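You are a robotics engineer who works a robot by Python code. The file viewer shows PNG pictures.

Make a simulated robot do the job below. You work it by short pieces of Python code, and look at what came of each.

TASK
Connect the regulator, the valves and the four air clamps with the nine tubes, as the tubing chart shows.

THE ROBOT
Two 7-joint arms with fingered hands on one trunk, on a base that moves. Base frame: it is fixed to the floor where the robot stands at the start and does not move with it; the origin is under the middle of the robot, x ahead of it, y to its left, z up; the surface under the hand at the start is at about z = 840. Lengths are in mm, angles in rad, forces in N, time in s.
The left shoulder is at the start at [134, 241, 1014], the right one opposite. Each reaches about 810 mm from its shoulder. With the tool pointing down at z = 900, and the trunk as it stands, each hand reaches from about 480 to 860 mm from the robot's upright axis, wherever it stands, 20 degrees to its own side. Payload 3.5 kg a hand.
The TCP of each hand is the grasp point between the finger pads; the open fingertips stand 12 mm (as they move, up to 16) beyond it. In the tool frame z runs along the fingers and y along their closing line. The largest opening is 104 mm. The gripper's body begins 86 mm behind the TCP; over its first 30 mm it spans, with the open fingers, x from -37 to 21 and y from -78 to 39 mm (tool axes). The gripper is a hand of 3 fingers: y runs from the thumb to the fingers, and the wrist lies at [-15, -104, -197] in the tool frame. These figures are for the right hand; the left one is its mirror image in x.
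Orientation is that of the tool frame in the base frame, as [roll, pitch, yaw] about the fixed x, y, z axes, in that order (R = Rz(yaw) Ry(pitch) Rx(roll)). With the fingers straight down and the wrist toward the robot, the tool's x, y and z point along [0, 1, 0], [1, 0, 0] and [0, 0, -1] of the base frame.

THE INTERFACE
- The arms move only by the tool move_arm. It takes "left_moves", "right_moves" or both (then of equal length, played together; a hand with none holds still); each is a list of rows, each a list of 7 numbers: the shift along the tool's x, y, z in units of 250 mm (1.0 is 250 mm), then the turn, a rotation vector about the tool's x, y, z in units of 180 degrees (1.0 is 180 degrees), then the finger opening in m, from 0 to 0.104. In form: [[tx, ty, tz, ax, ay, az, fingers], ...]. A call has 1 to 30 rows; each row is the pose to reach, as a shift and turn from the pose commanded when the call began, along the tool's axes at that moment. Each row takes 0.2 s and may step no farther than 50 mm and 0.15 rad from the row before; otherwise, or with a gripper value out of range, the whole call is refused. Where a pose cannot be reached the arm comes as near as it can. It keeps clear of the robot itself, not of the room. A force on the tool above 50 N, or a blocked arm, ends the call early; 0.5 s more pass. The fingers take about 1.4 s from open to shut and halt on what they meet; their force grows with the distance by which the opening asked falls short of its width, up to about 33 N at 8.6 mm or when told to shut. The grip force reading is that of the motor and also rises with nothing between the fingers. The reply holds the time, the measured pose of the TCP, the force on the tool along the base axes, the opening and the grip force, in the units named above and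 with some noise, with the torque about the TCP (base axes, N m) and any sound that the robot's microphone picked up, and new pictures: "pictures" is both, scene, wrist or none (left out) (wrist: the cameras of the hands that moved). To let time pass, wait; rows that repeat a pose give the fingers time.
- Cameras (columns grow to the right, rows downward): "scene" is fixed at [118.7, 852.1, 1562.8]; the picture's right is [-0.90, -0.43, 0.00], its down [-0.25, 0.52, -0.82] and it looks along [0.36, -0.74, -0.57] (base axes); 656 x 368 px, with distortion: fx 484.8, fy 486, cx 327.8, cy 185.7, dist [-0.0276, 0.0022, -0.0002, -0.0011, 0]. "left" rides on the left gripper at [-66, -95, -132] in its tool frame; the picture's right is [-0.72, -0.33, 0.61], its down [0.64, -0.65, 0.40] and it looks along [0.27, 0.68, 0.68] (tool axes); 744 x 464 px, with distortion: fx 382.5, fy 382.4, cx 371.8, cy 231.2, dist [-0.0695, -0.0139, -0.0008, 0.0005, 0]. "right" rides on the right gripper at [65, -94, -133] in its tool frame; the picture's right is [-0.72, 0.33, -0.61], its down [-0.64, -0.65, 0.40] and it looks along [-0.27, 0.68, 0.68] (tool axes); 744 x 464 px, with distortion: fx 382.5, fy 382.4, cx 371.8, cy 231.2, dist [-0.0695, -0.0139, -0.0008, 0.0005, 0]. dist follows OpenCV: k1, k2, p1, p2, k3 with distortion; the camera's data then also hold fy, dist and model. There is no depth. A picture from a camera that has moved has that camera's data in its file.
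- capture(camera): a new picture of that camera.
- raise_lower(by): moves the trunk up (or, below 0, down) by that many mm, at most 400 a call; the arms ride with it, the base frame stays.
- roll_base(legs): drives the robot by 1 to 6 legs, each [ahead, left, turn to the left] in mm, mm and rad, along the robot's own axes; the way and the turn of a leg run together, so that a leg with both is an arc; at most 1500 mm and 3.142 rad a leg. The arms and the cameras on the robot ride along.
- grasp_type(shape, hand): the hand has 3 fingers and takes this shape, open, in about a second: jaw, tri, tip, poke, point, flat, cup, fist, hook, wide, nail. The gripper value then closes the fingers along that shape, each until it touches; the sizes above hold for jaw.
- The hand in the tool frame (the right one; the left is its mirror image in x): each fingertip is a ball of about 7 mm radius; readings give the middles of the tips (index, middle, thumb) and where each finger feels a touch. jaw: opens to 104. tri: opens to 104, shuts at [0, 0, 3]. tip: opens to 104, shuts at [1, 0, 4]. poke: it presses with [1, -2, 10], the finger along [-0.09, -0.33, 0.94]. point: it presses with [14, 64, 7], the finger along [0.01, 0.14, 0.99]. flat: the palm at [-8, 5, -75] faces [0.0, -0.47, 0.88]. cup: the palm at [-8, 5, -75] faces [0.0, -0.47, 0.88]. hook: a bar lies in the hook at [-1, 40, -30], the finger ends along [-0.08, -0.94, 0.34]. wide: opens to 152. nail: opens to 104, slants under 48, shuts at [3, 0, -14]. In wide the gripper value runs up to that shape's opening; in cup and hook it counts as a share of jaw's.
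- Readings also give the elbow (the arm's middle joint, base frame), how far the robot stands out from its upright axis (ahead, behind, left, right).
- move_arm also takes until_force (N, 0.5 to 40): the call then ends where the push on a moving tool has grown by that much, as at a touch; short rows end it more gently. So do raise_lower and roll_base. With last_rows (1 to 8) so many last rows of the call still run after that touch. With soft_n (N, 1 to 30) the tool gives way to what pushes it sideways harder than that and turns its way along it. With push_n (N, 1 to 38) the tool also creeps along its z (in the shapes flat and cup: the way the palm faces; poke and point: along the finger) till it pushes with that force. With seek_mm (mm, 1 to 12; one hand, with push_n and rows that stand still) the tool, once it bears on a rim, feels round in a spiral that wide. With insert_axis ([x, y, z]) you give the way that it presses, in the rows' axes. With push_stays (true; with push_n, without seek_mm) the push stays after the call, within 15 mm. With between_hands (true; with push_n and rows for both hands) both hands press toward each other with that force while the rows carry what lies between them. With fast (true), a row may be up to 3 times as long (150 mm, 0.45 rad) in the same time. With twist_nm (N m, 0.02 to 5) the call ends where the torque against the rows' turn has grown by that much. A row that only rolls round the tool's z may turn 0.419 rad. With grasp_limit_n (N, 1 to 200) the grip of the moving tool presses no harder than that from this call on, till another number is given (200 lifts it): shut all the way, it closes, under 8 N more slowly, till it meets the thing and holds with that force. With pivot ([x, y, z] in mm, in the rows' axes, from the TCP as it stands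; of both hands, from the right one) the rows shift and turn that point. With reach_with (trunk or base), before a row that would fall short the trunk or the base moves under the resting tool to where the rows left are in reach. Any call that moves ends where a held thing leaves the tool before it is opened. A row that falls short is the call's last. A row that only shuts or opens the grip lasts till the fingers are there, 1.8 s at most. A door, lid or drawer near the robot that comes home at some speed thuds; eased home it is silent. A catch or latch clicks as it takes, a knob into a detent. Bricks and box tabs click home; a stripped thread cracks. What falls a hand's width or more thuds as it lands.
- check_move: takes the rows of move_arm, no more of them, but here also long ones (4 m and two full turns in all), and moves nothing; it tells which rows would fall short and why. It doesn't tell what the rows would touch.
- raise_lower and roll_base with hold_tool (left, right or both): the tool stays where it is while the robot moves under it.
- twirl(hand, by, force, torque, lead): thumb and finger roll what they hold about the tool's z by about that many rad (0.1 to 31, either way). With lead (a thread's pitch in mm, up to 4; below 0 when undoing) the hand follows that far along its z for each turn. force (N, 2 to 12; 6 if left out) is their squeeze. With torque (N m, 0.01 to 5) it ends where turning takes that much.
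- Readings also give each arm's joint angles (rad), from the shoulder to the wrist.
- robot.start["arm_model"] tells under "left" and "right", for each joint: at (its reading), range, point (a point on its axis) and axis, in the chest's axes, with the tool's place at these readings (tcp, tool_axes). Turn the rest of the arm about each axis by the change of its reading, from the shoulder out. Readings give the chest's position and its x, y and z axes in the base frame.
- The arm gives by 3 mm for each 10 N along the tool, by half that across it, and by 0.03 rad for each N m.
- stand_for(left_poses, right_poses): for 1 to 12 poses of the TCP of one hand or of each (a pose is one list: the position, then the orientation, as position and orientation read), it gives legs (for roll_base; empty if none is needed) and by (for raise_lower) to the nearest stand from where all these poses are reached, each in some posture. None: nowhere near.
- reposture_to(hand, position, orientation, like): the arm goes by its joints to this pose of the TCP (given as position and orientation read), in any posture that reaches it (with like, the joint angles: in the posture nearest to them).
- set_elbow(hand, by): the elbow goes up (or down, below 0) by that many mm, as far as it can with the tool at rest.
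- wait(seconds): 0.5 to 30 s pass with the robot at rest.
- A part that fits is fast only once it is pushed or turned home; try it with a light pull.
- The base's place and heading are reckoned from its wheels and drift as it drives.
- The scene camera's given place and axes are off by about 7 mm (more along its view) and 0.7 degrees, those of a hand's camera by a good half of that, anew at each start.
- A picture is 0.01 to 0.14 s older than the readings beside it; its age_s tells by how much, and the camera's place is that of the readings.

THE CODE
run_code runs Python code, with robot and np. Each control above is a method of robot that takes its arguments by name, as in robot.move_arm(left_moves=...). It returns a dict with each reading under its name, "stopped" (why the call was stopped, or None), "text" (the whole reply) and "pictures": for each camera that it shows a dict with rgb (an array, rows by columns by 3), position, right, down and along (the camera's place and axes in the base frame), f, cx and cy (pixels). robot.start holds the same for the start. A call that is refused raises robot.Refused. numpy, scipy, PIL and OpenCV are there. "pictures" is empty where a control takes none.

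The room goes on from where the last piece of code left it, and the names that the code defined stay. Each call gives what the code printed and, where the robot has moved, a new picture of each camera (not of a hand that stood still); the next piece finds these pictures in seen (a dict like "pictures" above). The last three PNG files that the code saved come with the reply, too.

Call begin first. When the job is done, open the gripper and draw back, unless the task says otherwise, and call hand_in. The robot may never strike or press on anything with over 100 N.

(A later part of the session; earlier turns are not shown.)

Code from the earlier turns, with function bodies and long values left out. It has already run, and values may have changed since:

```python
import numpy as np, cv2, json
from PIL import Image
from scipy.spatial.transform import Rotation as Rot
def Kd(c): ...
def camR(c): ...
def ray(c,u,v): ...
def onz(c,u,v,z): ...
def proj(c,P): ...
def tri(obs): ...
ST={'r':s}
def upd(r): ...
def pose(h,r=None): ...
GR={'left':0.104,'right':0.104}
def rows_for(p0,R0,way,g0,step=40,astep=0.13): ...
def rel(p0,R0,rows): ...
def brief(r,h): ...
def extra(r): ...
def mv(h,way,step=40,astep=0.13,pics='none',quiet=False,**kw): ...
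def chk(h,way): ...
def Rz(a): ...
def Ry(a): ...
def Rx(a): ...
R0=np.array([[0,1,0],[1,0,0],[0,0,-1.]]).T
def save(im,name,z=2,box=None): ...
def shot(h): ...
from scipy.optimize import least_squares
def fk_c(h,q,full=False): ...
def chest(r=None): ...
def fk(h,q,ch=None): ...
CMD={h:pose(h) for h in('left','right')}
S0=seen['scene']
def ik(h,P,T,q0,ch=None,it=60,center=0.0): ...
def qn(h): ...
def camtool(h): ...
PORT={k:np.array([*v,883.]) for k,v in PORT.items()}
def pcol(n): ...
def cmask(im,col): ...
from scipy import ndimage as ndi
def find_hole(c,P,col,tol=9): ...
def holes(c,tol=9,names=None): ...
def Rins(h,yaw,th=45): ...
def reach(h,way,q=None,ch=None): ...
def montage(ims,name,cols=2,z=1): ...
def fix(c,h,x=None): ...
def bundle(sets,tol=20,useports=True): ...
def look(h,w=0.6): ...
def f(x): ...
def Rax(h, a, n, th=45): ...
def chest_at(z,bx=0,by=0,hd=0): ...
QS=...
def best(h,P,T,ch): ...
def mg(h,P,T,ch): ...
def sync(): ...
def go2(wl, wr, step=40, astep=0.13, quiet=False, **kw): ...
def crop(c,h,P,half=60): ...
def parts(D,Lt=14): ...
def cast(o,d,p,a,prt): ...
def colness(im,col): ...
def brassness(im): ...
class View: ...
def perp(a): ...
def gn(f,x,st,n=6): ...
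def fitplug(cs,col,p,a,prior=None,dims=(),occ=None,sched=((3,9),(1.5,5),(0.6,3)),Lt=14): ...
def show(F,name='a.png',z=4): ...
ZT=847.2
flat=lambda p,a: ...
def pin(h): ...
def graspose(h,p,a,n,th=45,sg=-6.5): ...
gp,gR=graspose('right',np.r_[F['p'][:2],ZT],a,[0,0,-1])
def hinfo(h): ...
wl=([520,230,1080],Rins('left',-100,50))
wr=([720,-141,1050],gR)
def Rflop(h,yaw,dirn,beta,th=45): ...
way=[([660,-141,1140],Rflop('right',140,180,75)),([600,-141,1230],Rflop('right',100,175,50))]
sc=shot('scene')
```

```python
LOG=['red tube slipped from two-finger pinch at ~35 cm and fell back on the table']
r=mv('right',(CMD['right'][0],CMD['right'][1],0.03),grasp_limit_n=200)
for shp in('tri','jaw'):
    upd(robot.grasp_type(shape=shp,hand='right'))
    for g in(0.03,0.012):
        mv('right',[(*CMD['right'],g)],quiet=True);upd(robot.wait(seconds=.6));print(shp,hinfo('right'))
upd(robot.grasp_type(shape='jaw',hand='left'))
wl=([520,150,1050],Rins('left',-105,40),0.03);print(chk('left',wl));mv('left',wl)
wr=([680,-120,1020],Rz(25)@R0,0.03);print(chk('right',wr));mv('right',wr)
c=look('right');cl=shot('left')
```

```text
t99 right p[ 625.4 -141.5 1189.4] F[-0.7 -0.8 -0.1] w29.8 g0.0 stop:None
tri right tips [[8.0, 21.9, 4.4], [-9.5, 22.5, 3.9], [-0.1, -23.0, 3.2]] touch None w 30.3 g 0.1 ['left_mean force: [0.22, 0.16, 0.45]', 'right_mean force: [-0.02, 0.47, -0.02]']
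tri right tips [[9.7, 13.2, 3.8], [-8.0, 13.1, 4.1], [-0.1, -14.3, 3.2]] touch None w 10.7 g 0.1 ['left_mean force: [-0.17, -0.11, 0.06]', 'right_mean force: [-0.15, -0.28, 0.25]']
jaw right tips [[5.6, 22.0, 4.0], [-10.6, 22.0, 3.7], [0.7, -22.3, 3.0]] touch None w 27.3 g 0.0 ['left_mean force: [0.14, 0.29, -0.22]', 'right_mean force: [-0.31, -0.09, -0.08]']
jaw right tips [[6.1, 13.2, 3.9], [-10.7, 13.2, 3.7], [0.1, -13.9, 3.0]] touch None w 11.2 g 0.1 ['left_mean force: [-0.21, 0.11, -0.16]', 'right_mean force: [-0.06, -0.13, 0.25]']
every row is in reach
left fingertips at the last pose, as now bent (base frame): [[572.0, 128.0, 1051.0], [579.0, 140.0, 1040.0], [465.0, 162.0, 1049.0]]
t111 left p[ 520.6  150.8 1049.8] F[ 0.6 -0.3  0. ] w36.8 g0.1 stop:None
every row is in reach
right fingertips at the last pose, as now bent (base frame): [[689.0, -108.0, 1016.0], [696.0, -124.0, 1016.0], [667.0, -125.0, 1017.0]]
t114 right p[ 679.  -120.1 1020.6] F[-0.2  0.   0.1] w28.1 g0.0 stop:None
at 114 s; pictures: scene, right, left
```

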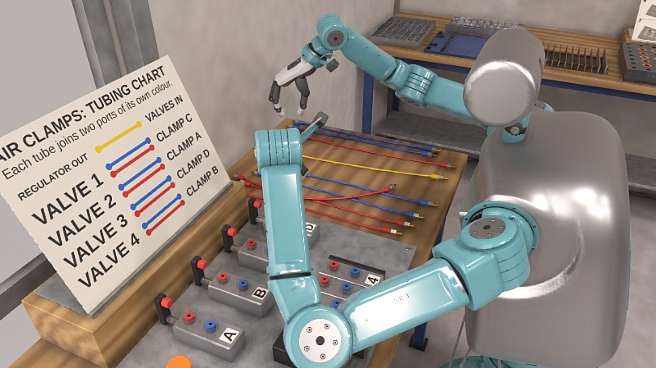

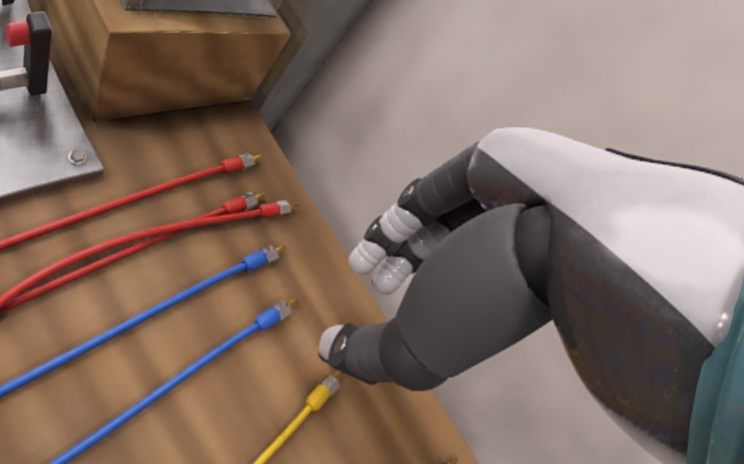

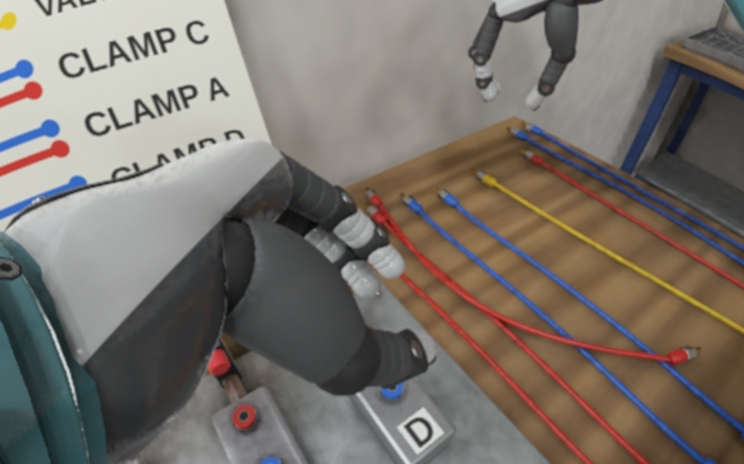

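```python
fl=fix(cl,'left');p0=onz(fl,688,354,ZT);p1=onz(fl,660,357,ZT);a0=(p0-p1)/np.linalg.norm(p0-p1)
F=fitplug([fl],'r',p0,a0,flat);print(F['p'],F['a']*57,F['cost'])
sc=fix(S0,'scene')
NEAR={n:onz(sc,230+u/4-.4,100+v/4-.4,ZT) for n,(u,v) in dict(R1=(645,524),R2=(700,495),B1=(735,460),B2=(792,412),Y=(833,308),R4=(870,262),B3=(792,215),B4=(810,196)).items()}
print(NEAR)
QS['right']=QS['right'][:3]+[np.array([1.5,1.0,-1.2,1.6,1.5,-1.6,2.0]),np.array([1.2,1.0,-1.2,1.6,0.5,-1.2,2.5]),np.array([1.2,1.0,-1.2,1.6,2.2,-1.2,1.5])]
Rn=Rax('right',[-1,0,0],[0,0,-1],90)
for z in(1100,1170,1250):
  for bx in(-60,-140):
    print(z,bx,[mg('right',[360,0,850],Rn,chest_at(z,bx,by)) for by in(200,300,400,500,600)])
b=best('right',[360,0,850],Rn,chest_at(1170,-140,500));print(b)
```

```text
[ 407.3 -141.5  847.3] [-32.3 -47.   -0.8] 37.77537151403107
{'R1': array([349.8,  14.7, 847.2]), 'R2': array([329. , -24. , 847.2]), 'B1': array([320. , -65. , 847.2]), 'B2': array([ 301.8, -126.7,  847.2]), 'Y': array([ 308.3, -253. ,  847.2]), 'R4': array([ 299.5, -321. ,  847.2]), 'B3': array([ 366.4, -360.6,  847.2]), 'B4': array([ 361.6, -392.8,  847.2])}
1100 -60 ['0.00', '0.07', '0.10', '0.18', '0.40']
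1100 -140 ['0.28', '0.24', '0.21', '0.27', '0.43']
1170 -60 ['0.32', '0.26', '0.24', '0.35', '0.55']
1170 -140 ['0.32', '0.32', '0.34', '0.44', '0.61']
1250 -60 ['0.36', '0.36', '0.41', '0.54', '0.68']
1250 -140 ['0.20', '0.43', '0.50', '0.64', '0.74']
(array([ 1.6,  1.1, -1.8,  1.6, -2.2,  1.6, -1. ]), np.float64(0.00012142905023622904), 3.5479248799107247e-07, np.float64(0.43712032114767885), array([ 100.3,    6.8, 1141.6]))
at 114 s; pictures: none, as the robot has not moved
```

```python
def base(): return np.array(ST['r']['robot x, y, heading'],float)
def drive(x,y,hd=0.,**kw):
    b=base();d=Rz(-np.degrees(b[2]))[:2,:2]@(np.array([x,y])-b[:2])
    r=upd(robot.roll_base(legs=[[float(d[0]),float(d[1]),float(hd-b[2])]],**kw));sync();print('base',r['robot x, y, heading'],r['stopped'],[l for l in extra(r) if 'allow a turn' not in l and '_touch' not in l]);return r
def trunk(z,**kw):
    r=upd(robot.raise_lower(by=float(z-ST['r']['chest position'][2]),**kw));sync();print('chest',r['chest position'],r['stopped']);return r
for h in('left','right'): upd(robot.grasp_type(shape='tri',hand=h));GR[h]=0.104
mv('right',(*CMD['right'],0.03),quiet=True);mv('left',(*CMD['left'],0.03),quiet=True)
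trunk(1200);drive(-140,0);drive(-140,200)
pe,ae=F['p'],F['a']*[1,1,0];ae/=np.linalg.norm(ae)
PIN=np.array([0.4,-0.5,3.6])
def pin(h): return PIN*([1,1,1] if h=='right' else [-1,1,1])
gp,gR=graspose('right',pe,ae,[0,0,-1],90,-6)
hov=gp-gR@[30,30,70]
way=[([480,-100,1050],gR),(hov,gR)]
print(pose('right')[0]);print(chk('right',way))
```

```text
chest [48.3, -1.3, 1197.7] None
base [-140.2, 0.8, 0.005] None []
base [-139.8, 187.1, 0.002] None []
[ 541.9   76.  1164.3]
every row is in reach
right fingertips at the last pose, as now bent (base frame): [[391.0, -151.0, 916.0], [381.0, -165.0, 916.0], [350.0, -132.0, 917.0]]
at 126 s; pictures: scene, right, left
```

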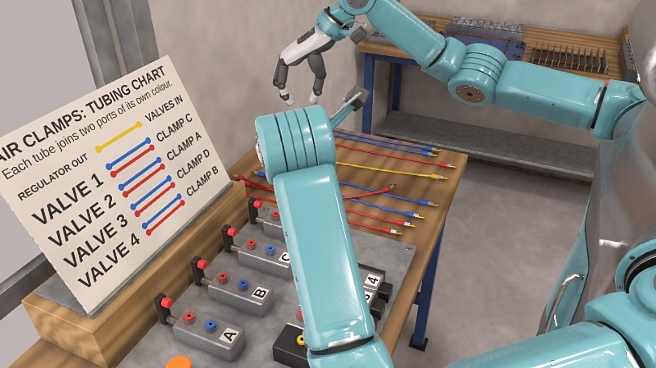

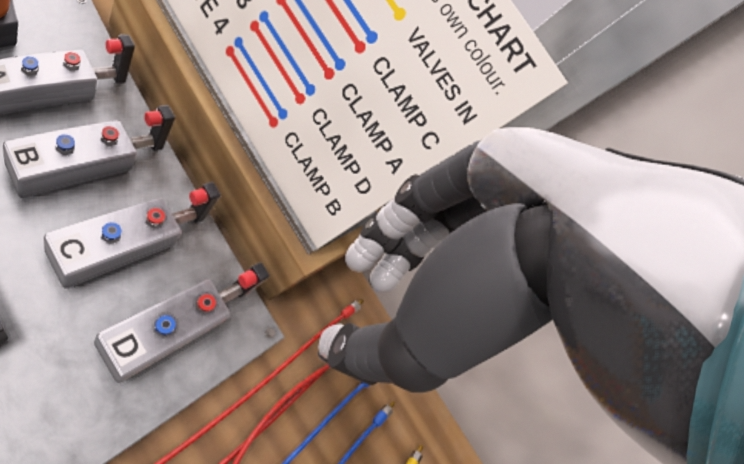

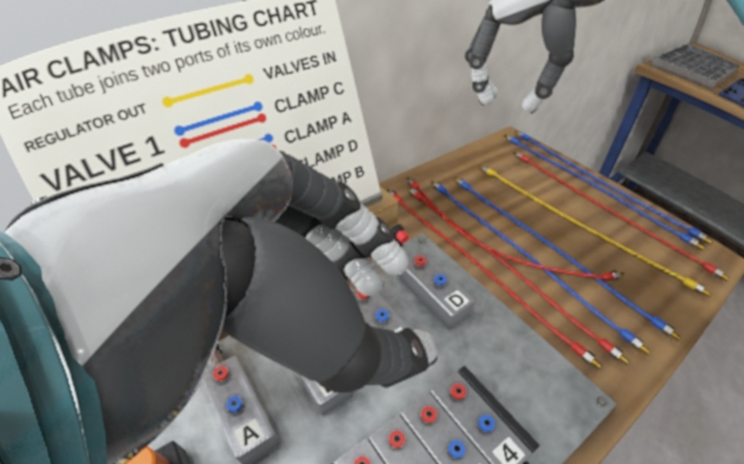

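```python
PORT0={k:v.copy() for k,v in PORT.items()};REG=np.zeros(4);C0=np.array([470,300,0.])
def W(P,x=None):
    x=REG if x is None else x
    return Rz(x[3])@(np.array(P,float)-C0)+C0+x[:3]
def register(shots,tol=18,verbose=True):
    global REG
    for it,tl in enumerate((tol,6)):
        obs=[]
        for c in shots:
            for n,b in holes(c,tl,[n for n in PORT if n not in USED]).items(): obs.append((c,n,b[0],b[1]))
        if len(obs)<2: print('register: too few',len(obs));return False
        def f(x): return np.r_[np.concatenate([(proj(c,W(PORT0[n],x))[0]-(u,v))/0.6 for c,n,u,v in obs]),x[2]/0.5,(x[3]-REG[3])/1.0]
        so=least_squares(f,REG,loss='soft_l1');REG=so.x
        for n in PORT: PORT[n]=W(PORT0[n])
    if verbose: print('REG',np.round(REG,2).tolist(),'n',len(obs),'rms',round(float(np.sqrt((so.fun[:-2]**2).mean())*.6),2))
    return True
USED=set()
register([fix(seen['left'],'left')]);register([fix(seen['right'],'right')])
mv('right',way);c=look('right')
F=fitplug([fix(c,'right')],'r',W(pe),ae,flat,sched=((5,14),(3,9),(1.5,5),(0.6,3)));print(F['p'],F['a']*57,F['cost']);show(F)
```

```text
REG [0.99, -0.22, 0.02, 0.09] n 3 rms 0.04
REG [1.5, 1.18, 0.08, 0.14] n 5 rms 0.1
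t129 right p[ 368.5 -144.4  921.3] F[-0.4  0.   0.5] w29.9 g0.0 stop:None
[ 411.2 -140.2  847.4] [-26.6 -50.4  -0.4] 54.2381798013331
at 130 s; pictures: scene, right, a.png
```

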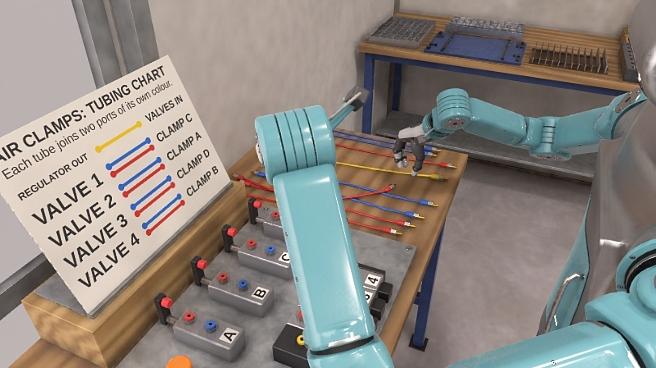

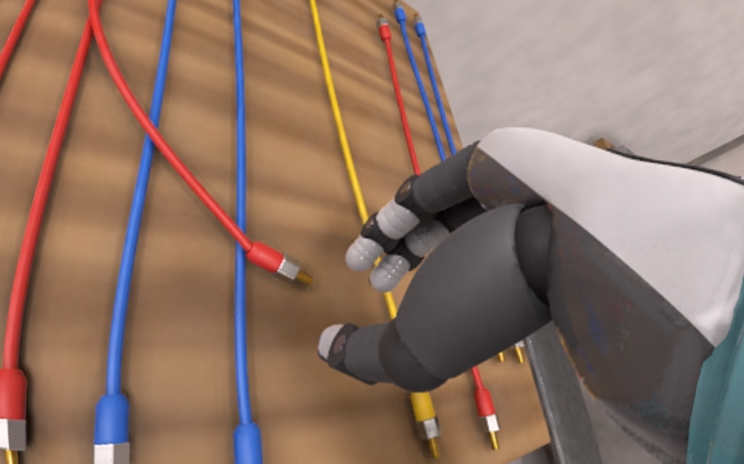

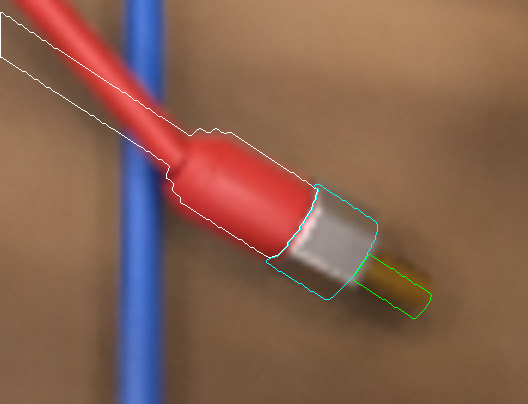

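```python
mv('right',(hov+gR@[45,-10,15],gR));c2_=look('right')
F=fitplug([fix(c,'right'),fix(c2_,'right')],'r',F['p'],F['a'],None,Lt=1);print(F['p'],F['a']*57,F['cost']);show(F)
```

```text
t130 right p[ 386.8 -103.9  905.3] F[ 0.2  0.6 -0.3] w29.9 g0.1 stop:None
[ 408.1 -135.9  855.1] [-20.1 -53.1  -5.2] 17.554444374608448
at 131 s; pictures: scene, right, a.png
```

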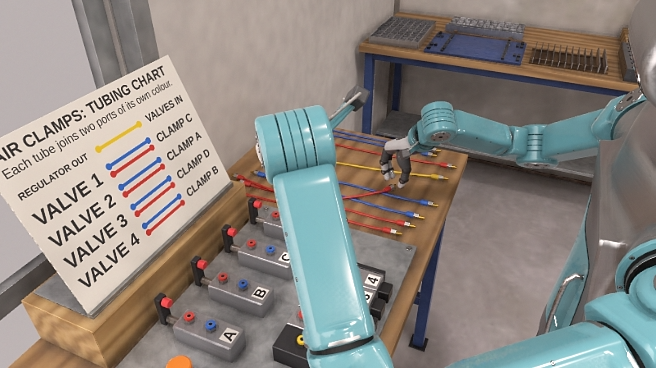

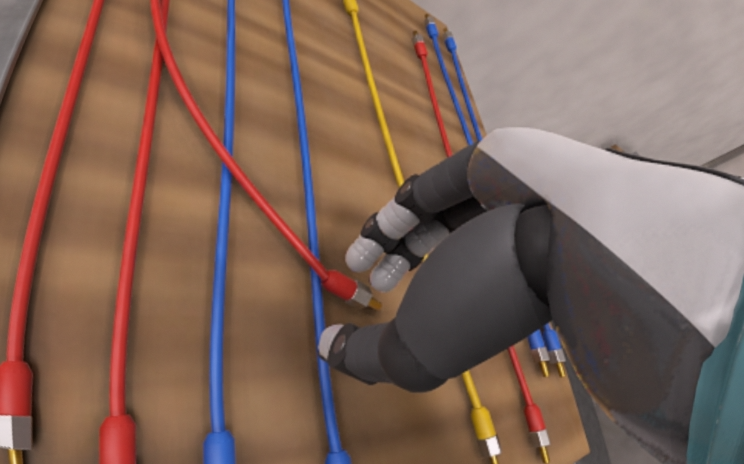

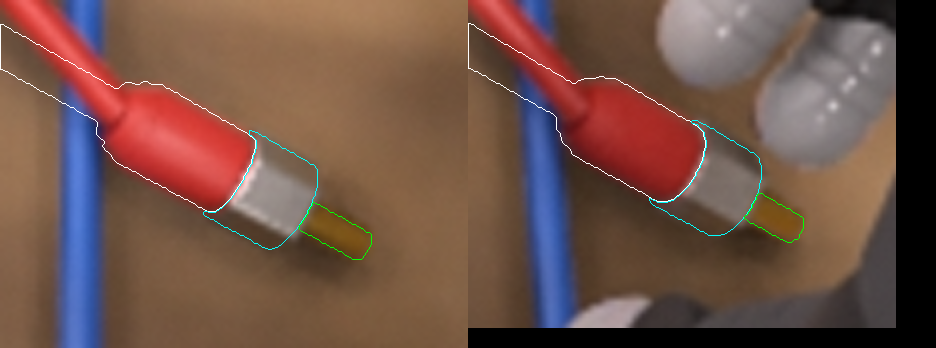

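```python
cl=shot('left')
F=fitplug([fix(c,'right'),fix(c2_,'right'),fix(cl,'left')],'r',F['p'],F['a'],None,Lt=1,sched=((1.5,5),(0.6,3)));print(F['p'],F['a']*57,F['cost'])
gp,gR=graspose('right',F['p'],F['a'],[0,0,-1],90,-5)
mv('right',(gp-gR[:,2]*25,gR,0.026))
r=mv('right',(gp+gR[:,2]*0.5,gR),step=4,until_force=3);ca=look('right');print(hinfo('right'),gp)
save(ca,'a.png',4,(260,210,460,400))
```

```text
[ 408.9 -136.8  853.4] [-20.1 -53.   -6.2] 44.31062106350405
t132 right p[ 407.7 -136.6  881.8] F[ 0.1 -0.1  0.7] w26.5 g0.0 stop:None
t134 right p[ 411.3 -133.3  856.5] F[-0.8 -1.4  0.5] w25.9 g0.1 stop:None
right tips [[8.0, 20.0, 4.0], [-8.6, 20.3, 3.5], [0.5, -21.7, 3.5]] touch None w 25.9 g 0.1 ['left_mean force: [0.18, -0.13, -0.13]', 'right_mean force: [-0.43, -0.44, 0.84]'] [ 410.8 -133.1  857.5]
at 135 s; pictures: scene, right, a.png
```

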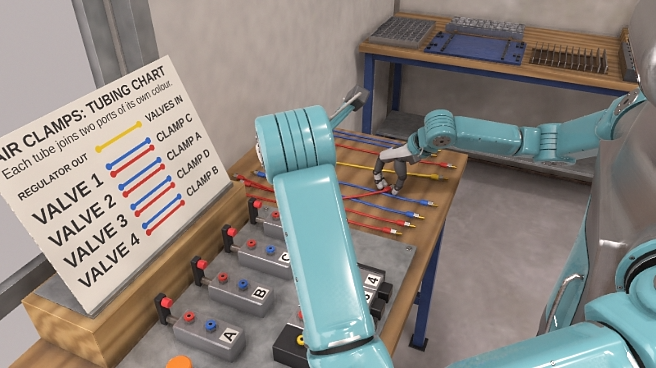

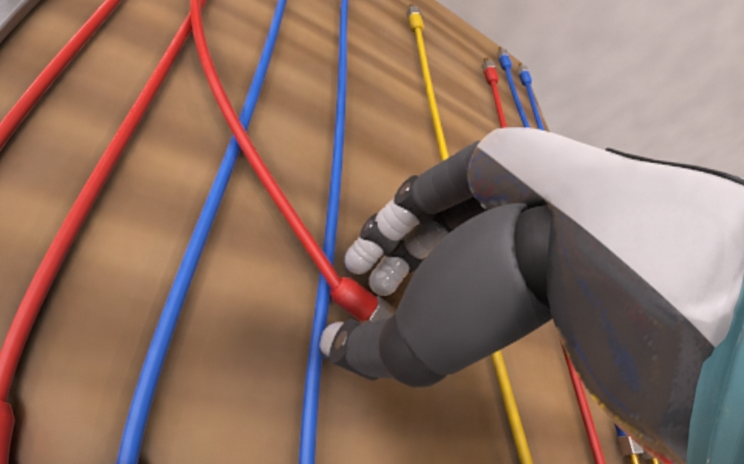

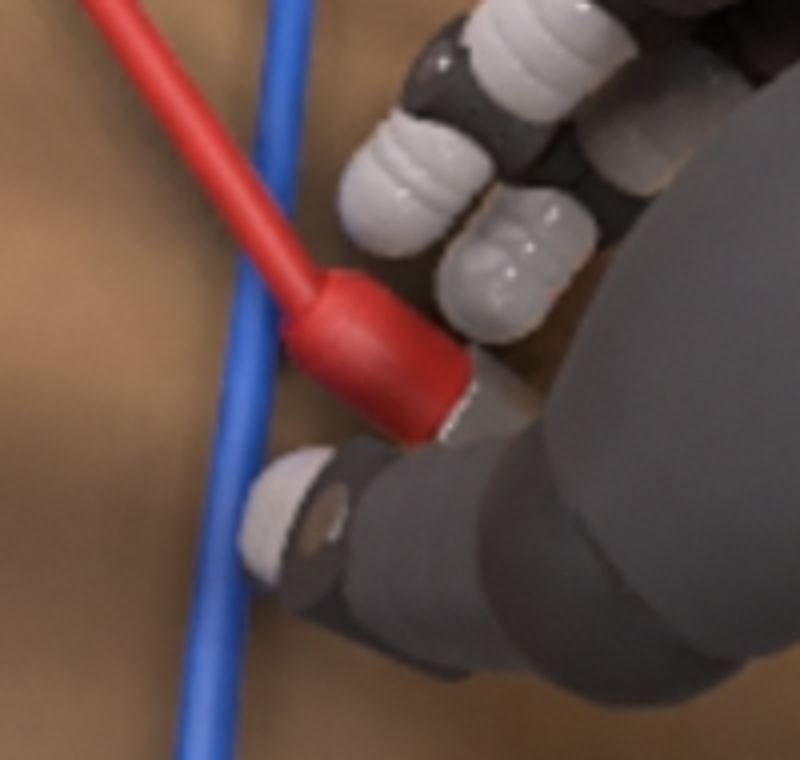

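```python
def hinfo(h):
    r=ST['r'];return f"{h} tips {r[h+'_fingertips']} touch {r.get(h+'_touch')} w {r[h+'_width']} g {r[h+'_grip_force']} {[l for l in extra(r) if 'allow a turn' not in l and '_touch' not in l and 'mean force' not in l]}"
p,R=CMD['right']
r=mv('right',[(p,R,0.0),(p,R,0.0)]);print(hinfo('right'))
ca=shot('right')
r=mv('right',[(p+[0,0,40],R,0.0)],step=8);print(hinfo('right'))
for i in range(3):
    upd(robot.wait(seconds=3));print(hinfo('right'))
cb=shot('right')
montage([x['rgb'][230:380,280:430] for x in(ca,cb)],'a.png',2,4)
```

```text
t136 right p[ 412.5 -131.9  862. ] F[ 2.6 -0.2  8.2] w6.4 g26.2 stop:None
right tips [[7.3, 4.4, 2.0], [-6.8, 8.4, 3.3], [0.4, -0.5, -1.0]] touch None w 6.4 g 26.2 []
  ! 33.1 0.005 stopped in row 3 (right hand): the held thing left the tool; the commanded pose is now the measured one ["right joints allow a turn about the tool's z of: [1.047, -2.269]", 'stopped in row 3 (right hand): the held thing left the tool; the commanded pose is now the measured one']
t137 right p[ 411.  -132.4  863.9] F[0.2 0.6 0.3] w0.1 g32.5 stop:stopped in row 3 (right hand): the held thing left the tool; the commanded pose is now the measured one
right tips [[8.4, 3.7, 3.2], [-8.9, 3.7, 1.8], [1.0, 2.6, 0.2]] touch None w 0.1 g 32.5 ['stopped in row 3 (right hand): the held thing left the tool; the commanded pose is now the measured one']
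right tips [[8.8, 4.4, 2.6], [-8.9, 3.7, 1.8], [1.0, 2.6, 0.2]] touch None w 0.1 g 33.1 []
right tips [[8.8, 4.4, 2.6], [-8.9, 3.7, 1.8], [1.0, 2.6, 0.2]] touch None w 0.1 g 33.3 []
right tips [[8.8, 4.4, 2.6], [-8.9, 3.7, 1.8], [1.0, 2.6, 0.2]] touch None w 0.1 g 33.0 []
at 146 s; pictures: scene, right, a.png
```

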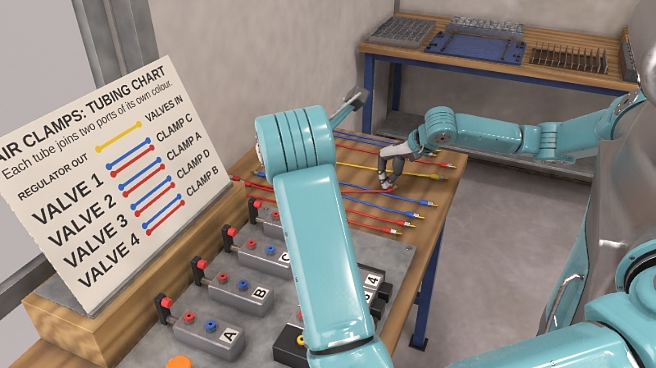

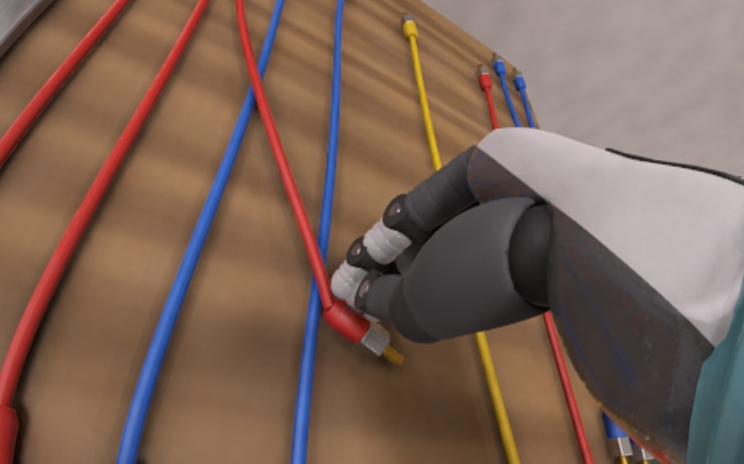

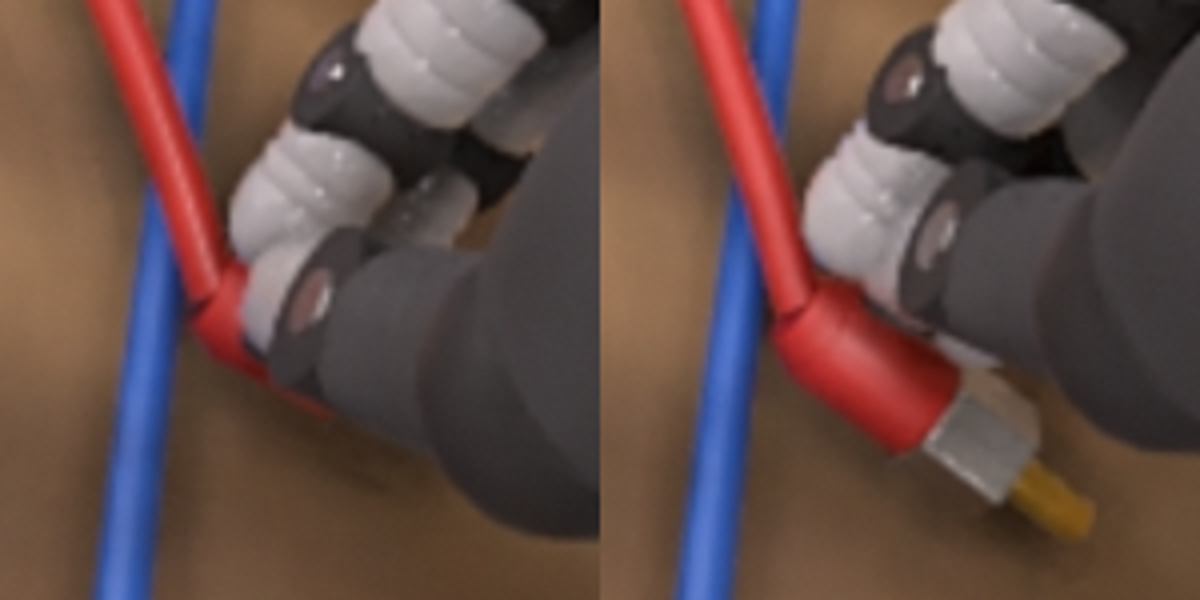

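```python
p,R=CMD['right']
mv('right',[(p+[0,0,40],R,0.013)],step=15)
# show right hand's -x/+x side to the left camera
wl=([470,150,1100],Rins('left',-90,55),0.03)
Rv=np.array([[0,1,0],[0.707,0,0.707],[0.707,0,-0.707]]).T
Rv=Rz(10)@Rv
wr=([520,20,1100],Rv,0.013)
print(chk('left',wl),chk('right',[([450,-100,1000],Rz(-10)@R0),wr]))
```

```text
t147 right p[ 410.6 -134.1  905. ] F[ 0.4  0.7 -0.2] w12.3 g0.0 stop:None
every row is in reach
left fingertips at the last pose, as now bent (base frame): [[492.0, 142.0, 1105.0], [492.0, 152.0, 1090.0], [447.0, 148.0, 1098.0]] every row is in reach
right fingertips at the last pose, as now bent (base frame): [[531.0, 32.0, 1106.0], [534.0, 14.0, 1107.0], [513.0, 19.0, 1088.0]]
at 147 s; pictures: scene, right
```

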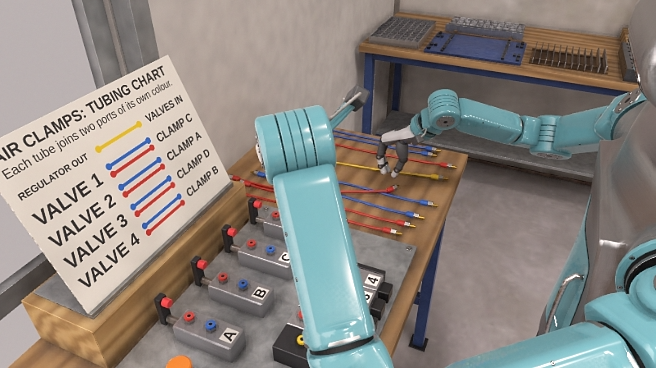

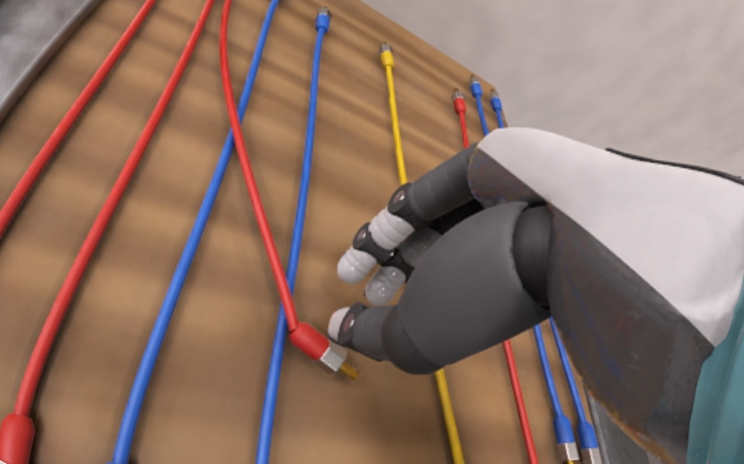

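```python
def Rxf(x,f):
    x=np.array(x,float);x/=np.linalg.norm(x);f=np.array(f,float);f-=x*(x@f);f/=np.linalg.norm(f)
    g=np.cross(f,x)  # = 0.8 y -0.6 z
    y=0.6*f+0.8*g;z=0.8*f-0.6*g;return np.array([x,y,z]).T
Rv=Rxf([-0.47,0.71,0.52],[1,0.2,-0.3]);print(np.linalg.det(Rv))
mv('left',wl)
way=[([450,-100,1000],Rz(-10)@R0),([500,30,1090],Rv,0.013)];print(chk('right',way));mv('right',way)
ims=[]
for shp in('tri','jaw','tip','nail'):
    upd(robot.grasp_type(shape=shp,hand='right'));mv('right',[(*CMD['right'],0.013)],quiet=True);c=look('left');print(shp,hinfo('right'))
    P,R=pose('right');fc=fix(c,'left');u,v=proj(fc,P+R@[0,0,-25])[0];z=4;h=90
    im=cv2.resize(np.array(Image.fromarray(c['rgb']).crop((int(u)-h,int(v)-h,int(u)+h,int(v)+h))),None,fx=z,fy=z,interpolation=cv2.INTER_CUBIC)
    for zz in(10,0,-10,-20,-30):
        for yy in(-10,0,10):
            q=(proj(fc,P+R@[4,yy,zz])[0]-[int(u)-h,int(v)-h]+.5)*z;cv2.circle(im,tuple(int(t) for t in q),2,(255,0,0) if zz==0 else (0,255,0),-1)
    ims.append(im)
montage(ims,'a.png',2)
```

```text
1.0
t149 left p[ 472.4  152.5 1098.3] F[ 0.5 -0.4  0.3] w28.0 g0.0 stop:None
every row is in reach
right fingertips at the last pose, as now bent (base frame): [[508.0, 40.0, 1101.0], [516.0, 28.0, 1093.0], [491.0, 32.0, 1079.0]]
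t152 right p[ 500.    30.1 1092. ] F[-0.2 -1.  -0.1] w12.5 g0.0 stop:None
tri right tips [[9.5, 13.3, 3.8], [-8.0, 13.8, 3.9], [-0.1, -15.2, 3.0]] touch None w 12.3 g 0.1 []
jaw right tips [[5.9, 13.0, 3.7], [-10.9, 14.4, 3.9], [0.2, -14.2, 3.9]] touch None w 10.4 g 0.0 []
tip right tips [[-0.2, 13.0, 4.1], [-9.0, -3.9, -47.0], [0.2, -14.9, 2.9]] touch None w 14.2 g 0.1 []
nail right tips [[3.0, 13.6, -14.1], [-9.0, -3.9, -47.0], [1.3, -15.2, -14.9]] touch None w 13.0 g 0.1 []
at 167 s; pictures: scene, right, left, a.png
```

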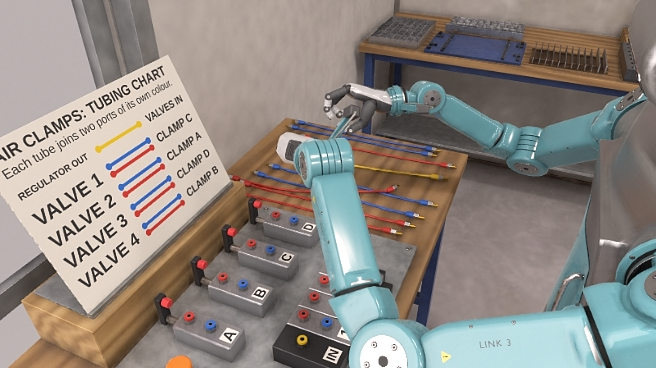

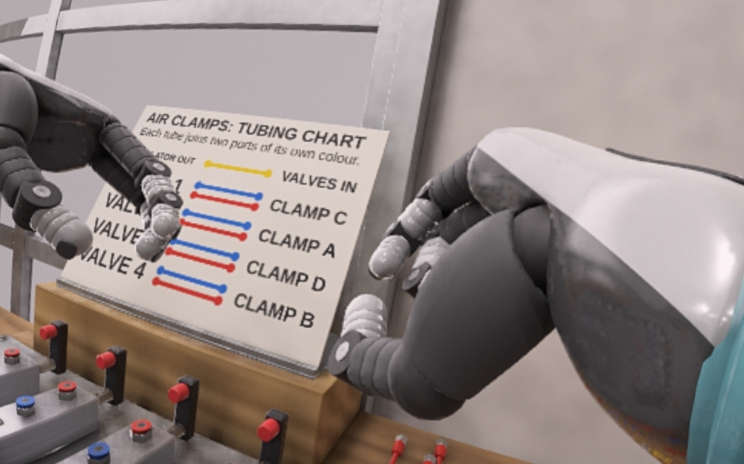

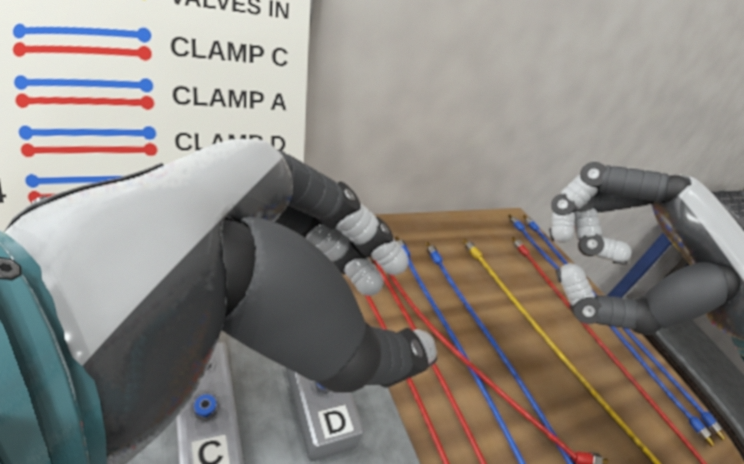

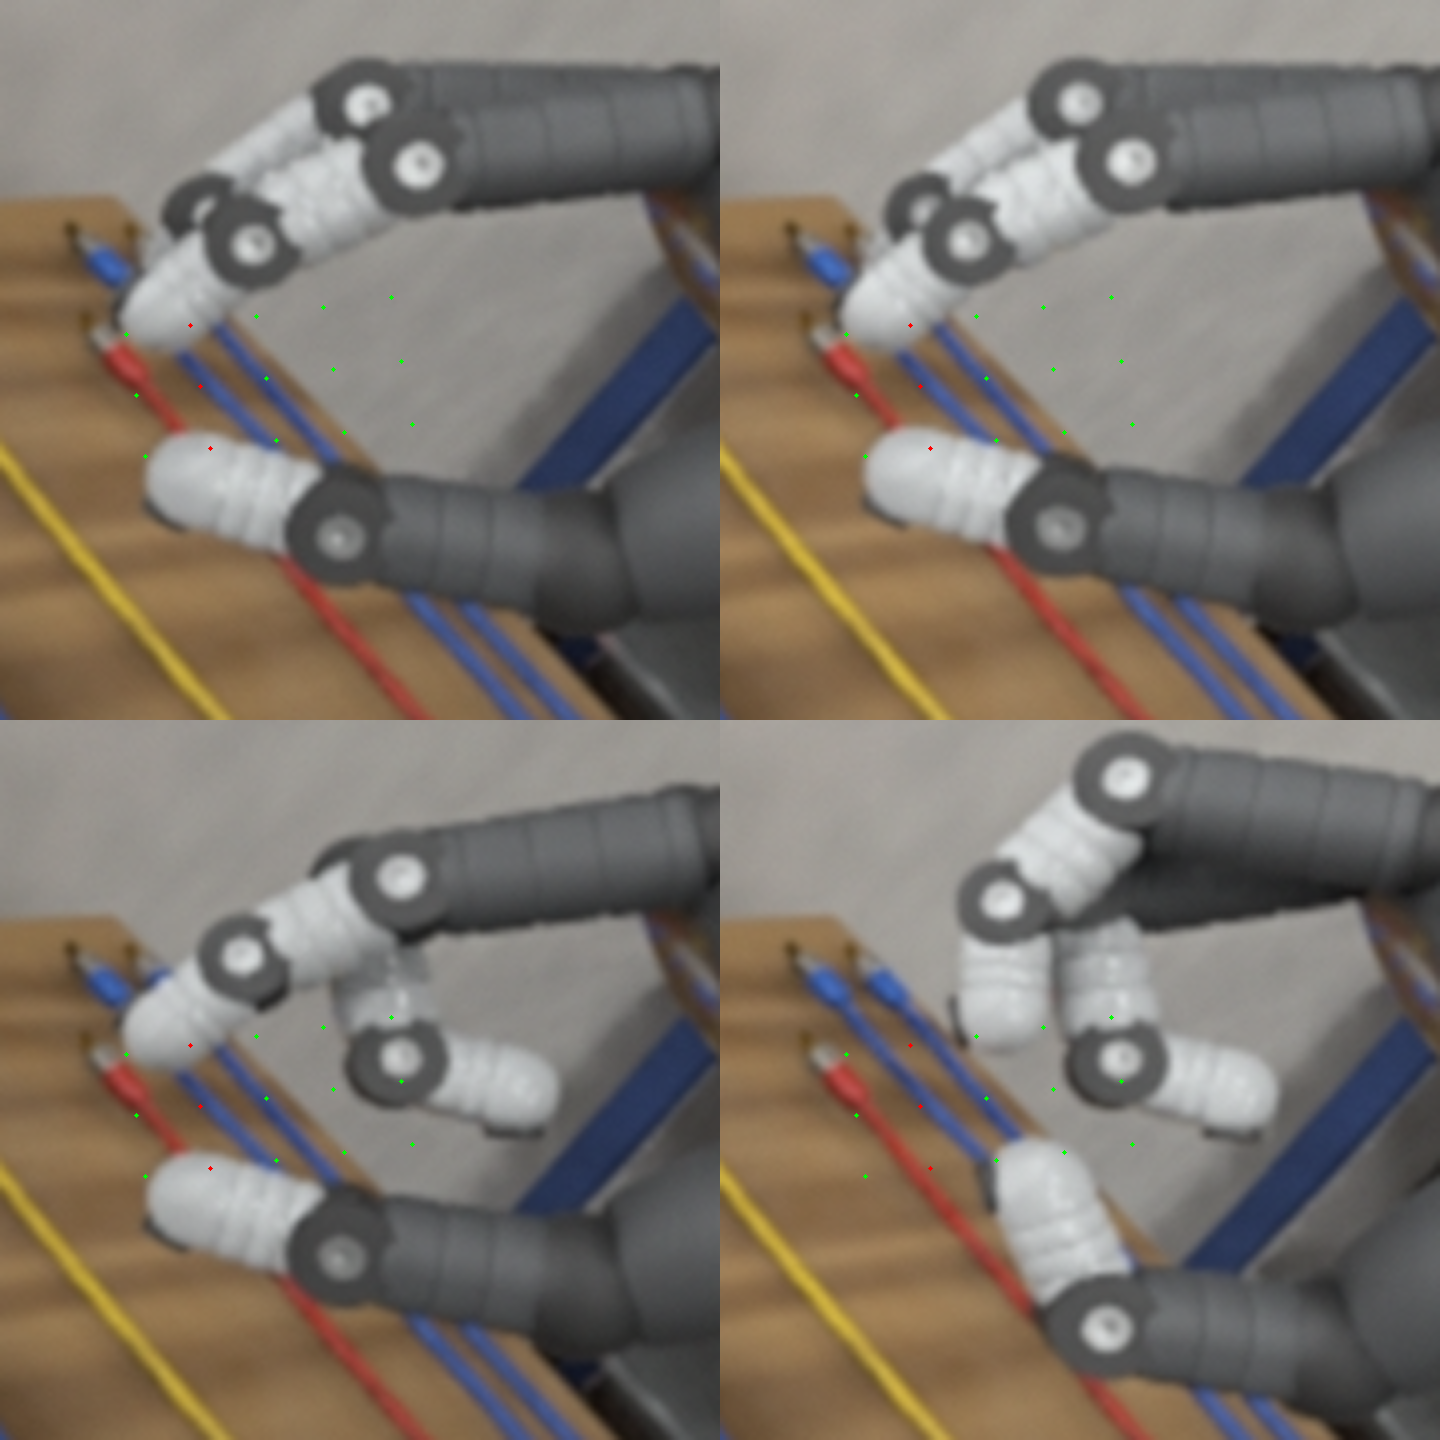

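```python
upd(robot.grasp_type(shape='tri',hand='right'));mv('right',[(*CMD['right'],0.03)],quiet=True)
mv('left',([470,300,1100],Rins('left',-100,45)))
mv('right',[([450,-100,1000],Rz(-10)@R0),(hov,graspose('right',pe,ae,[0,0,-1],90)[1])]);c=look('right')
hR=CMD['right'][1]
mv('right',(hov+hR@[60,-20,10],hR));c2_=look('right');cl=shot('left')
def blob(c,col,P,rad=30):
    # thickest coloured spot near P: the sleeve
    m=cmask(c['rgb'],col);dt=ndi.distance_transform_edt(m);u,v=proj(c,P)[0];sc=c['f']/((P-c['position'])@camR(c))[2]
    Y,X=np.mgrid[:m.shape[0],:m.shape[1]];dt=dt*(np.hypot(X-u,Y-v)<rad*sc);mm=dt>0.85*dt.max()
    lab,n=ndi.label(mm);k=lab.ravel()[np.argmax(dt)];cy,cx=ndi.center_of_mass(lab==k);return cx,cy,dt.max()/sc
cs=[fix(c,'right'),fix(c2_,'right'),fix(cl,'left')]
bs=[blob(x,'r',F['p']) for x in cs];P0,e=tri([(x,b[0],b[1]) for x,b in zip(cs,bs)]);print(P0,e,bs)
F=fitplug(cs,'r',P0+F['a']*9,F['a'],None,Lt=1);print(F['p'],F['a']*57,F['cost']);show(F)
```

```text
t172 left p[ 467.   301.8 1099.2] F[ 0.3  0.  -0.3] w28.0 g0.1 stop:None
t175 right p[ 371.6 -147.6  920.7] F[-0.6 -0.1 -0.3] w29.4 g0.1 stop:None
t176 right p[386.3 -85.8 910.2] F[ 0.3  1.9 -0.4] w29.4 g0.0 stop:None
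[ 406.1 -131.8  851.3] [0.9, 1.2, 1.3] [(np.float64(262.26027397260276), np.float64(273.35616438356163), np.float64(7.441654607769927)), (np.float64(358.18367346938777), np.float64(299.48979591836735), np.float64(7.284889779939823)), (np.float64(671.0), np.float64(329.0), np.float64(7.554924461805601))]
[ 403.9 -142.5  846.8] [-19.8 -51.8 -13. ] 102.55517586464052
at 177 s; pictures: scene, right, left, a.png
```

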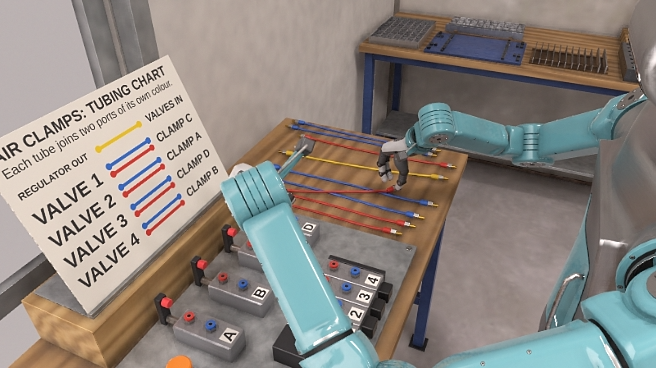

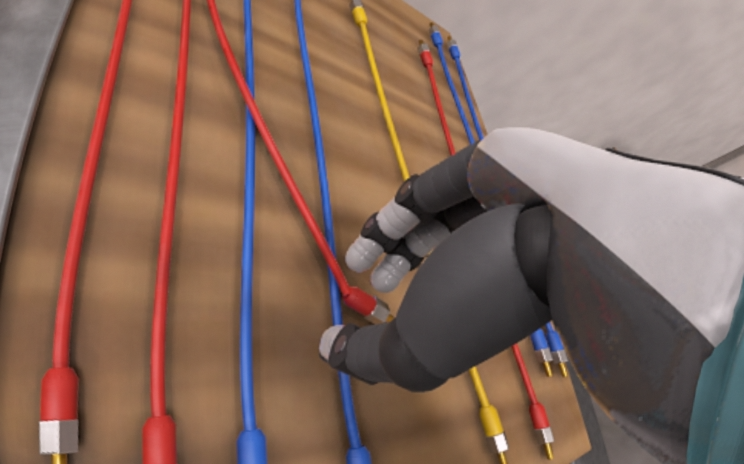

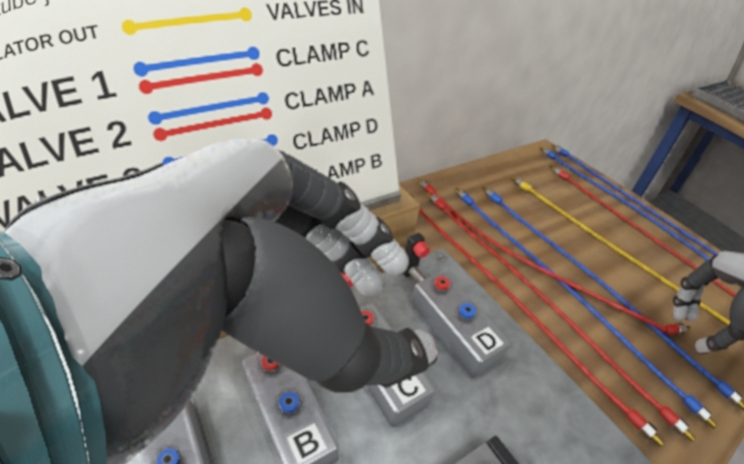

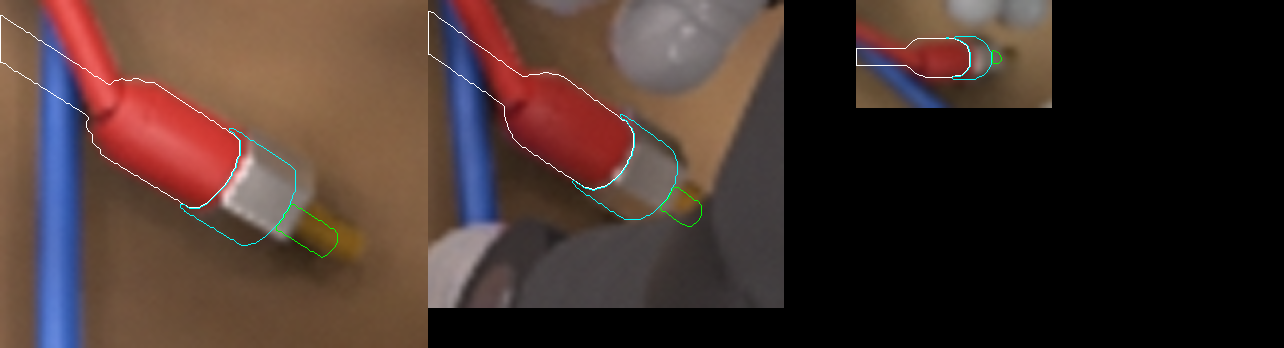

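```python
for az in(-100,-110):
    a0=np.array([np.cos(np.radians(az)),np.sin(np.radians(az)),0])
    F=fitplug([cs[0],cs[2]],'r',P0+a0*9,a0,None,Lt=1);print(F['p'],F['a']*57,F['cost'])
show(F,z=6)
```

```text
[ 403.7 -143.1  846.3] [-20.1 -51.6 -13.7] 67.1179589048256
[ 403.3 -143.9  846.7] [-24.7 -51.2  -4.6] 65.44232007101485
at 177 s; pictures: a.png
```

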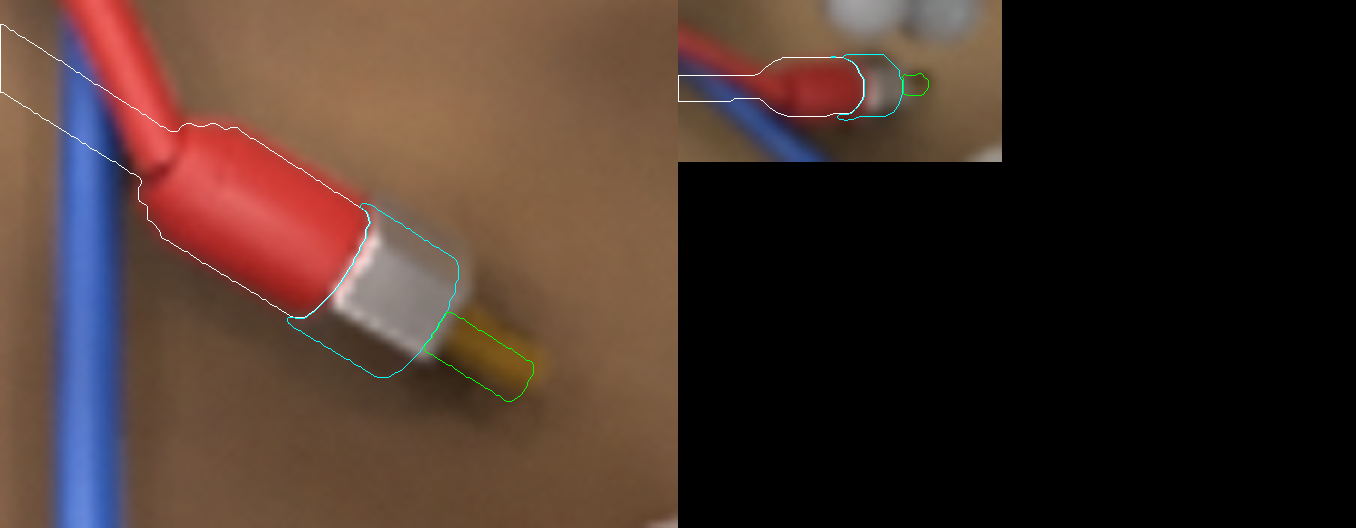

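```python
def colness(im,col):
    f=im.astype(np.float32);R,G,B=f[...,0],f[...,1],f[...,2]
    if col=='r': v=((R-G)/(R+40)-0.29)/(0.49-0.29)
    if col=='b': v=((B-R)/(np.maximum(B,R)+25)-0.08)/(0.42-0.08)
    if col=='y': v=np.minimum(((G-B)/(G+25)-0.34)/(0.58-0.34),((G+1)/(R+1)-0.62)/0.1)
    return np.clip(v,0,1)
def brassness(im):
    f=im.astype(np.float32);R,G,B=f[...,0],f[...,1],f[...,2]
    return np.clip(np.minimum(((G-B)/(G+25)-0.31)/(0.46-0.31),((G+1)/(R+1)-0.5)/0.12),0,1)
F=fitplug([cs[0],cs[2]],'r',P0+a0*9,a0,None,Lt=1);print(F['p'],F['a']*57,F['cost'])
montage([v.over(F['p'],F['a'],F['D'],4) for v in F['vs']]+[cv2.resize((np.dstack([v.C,v.B,0*v.C])*255).astype(np.uint8),None,fx=4,fy=4) for v in F['vs']],'a.png',4)
```

```text
[ 404.  -143.3  846.5] [-18.6 -52.  -14.1] 57.00847052626085
at 177 s; pictures: a.png
```

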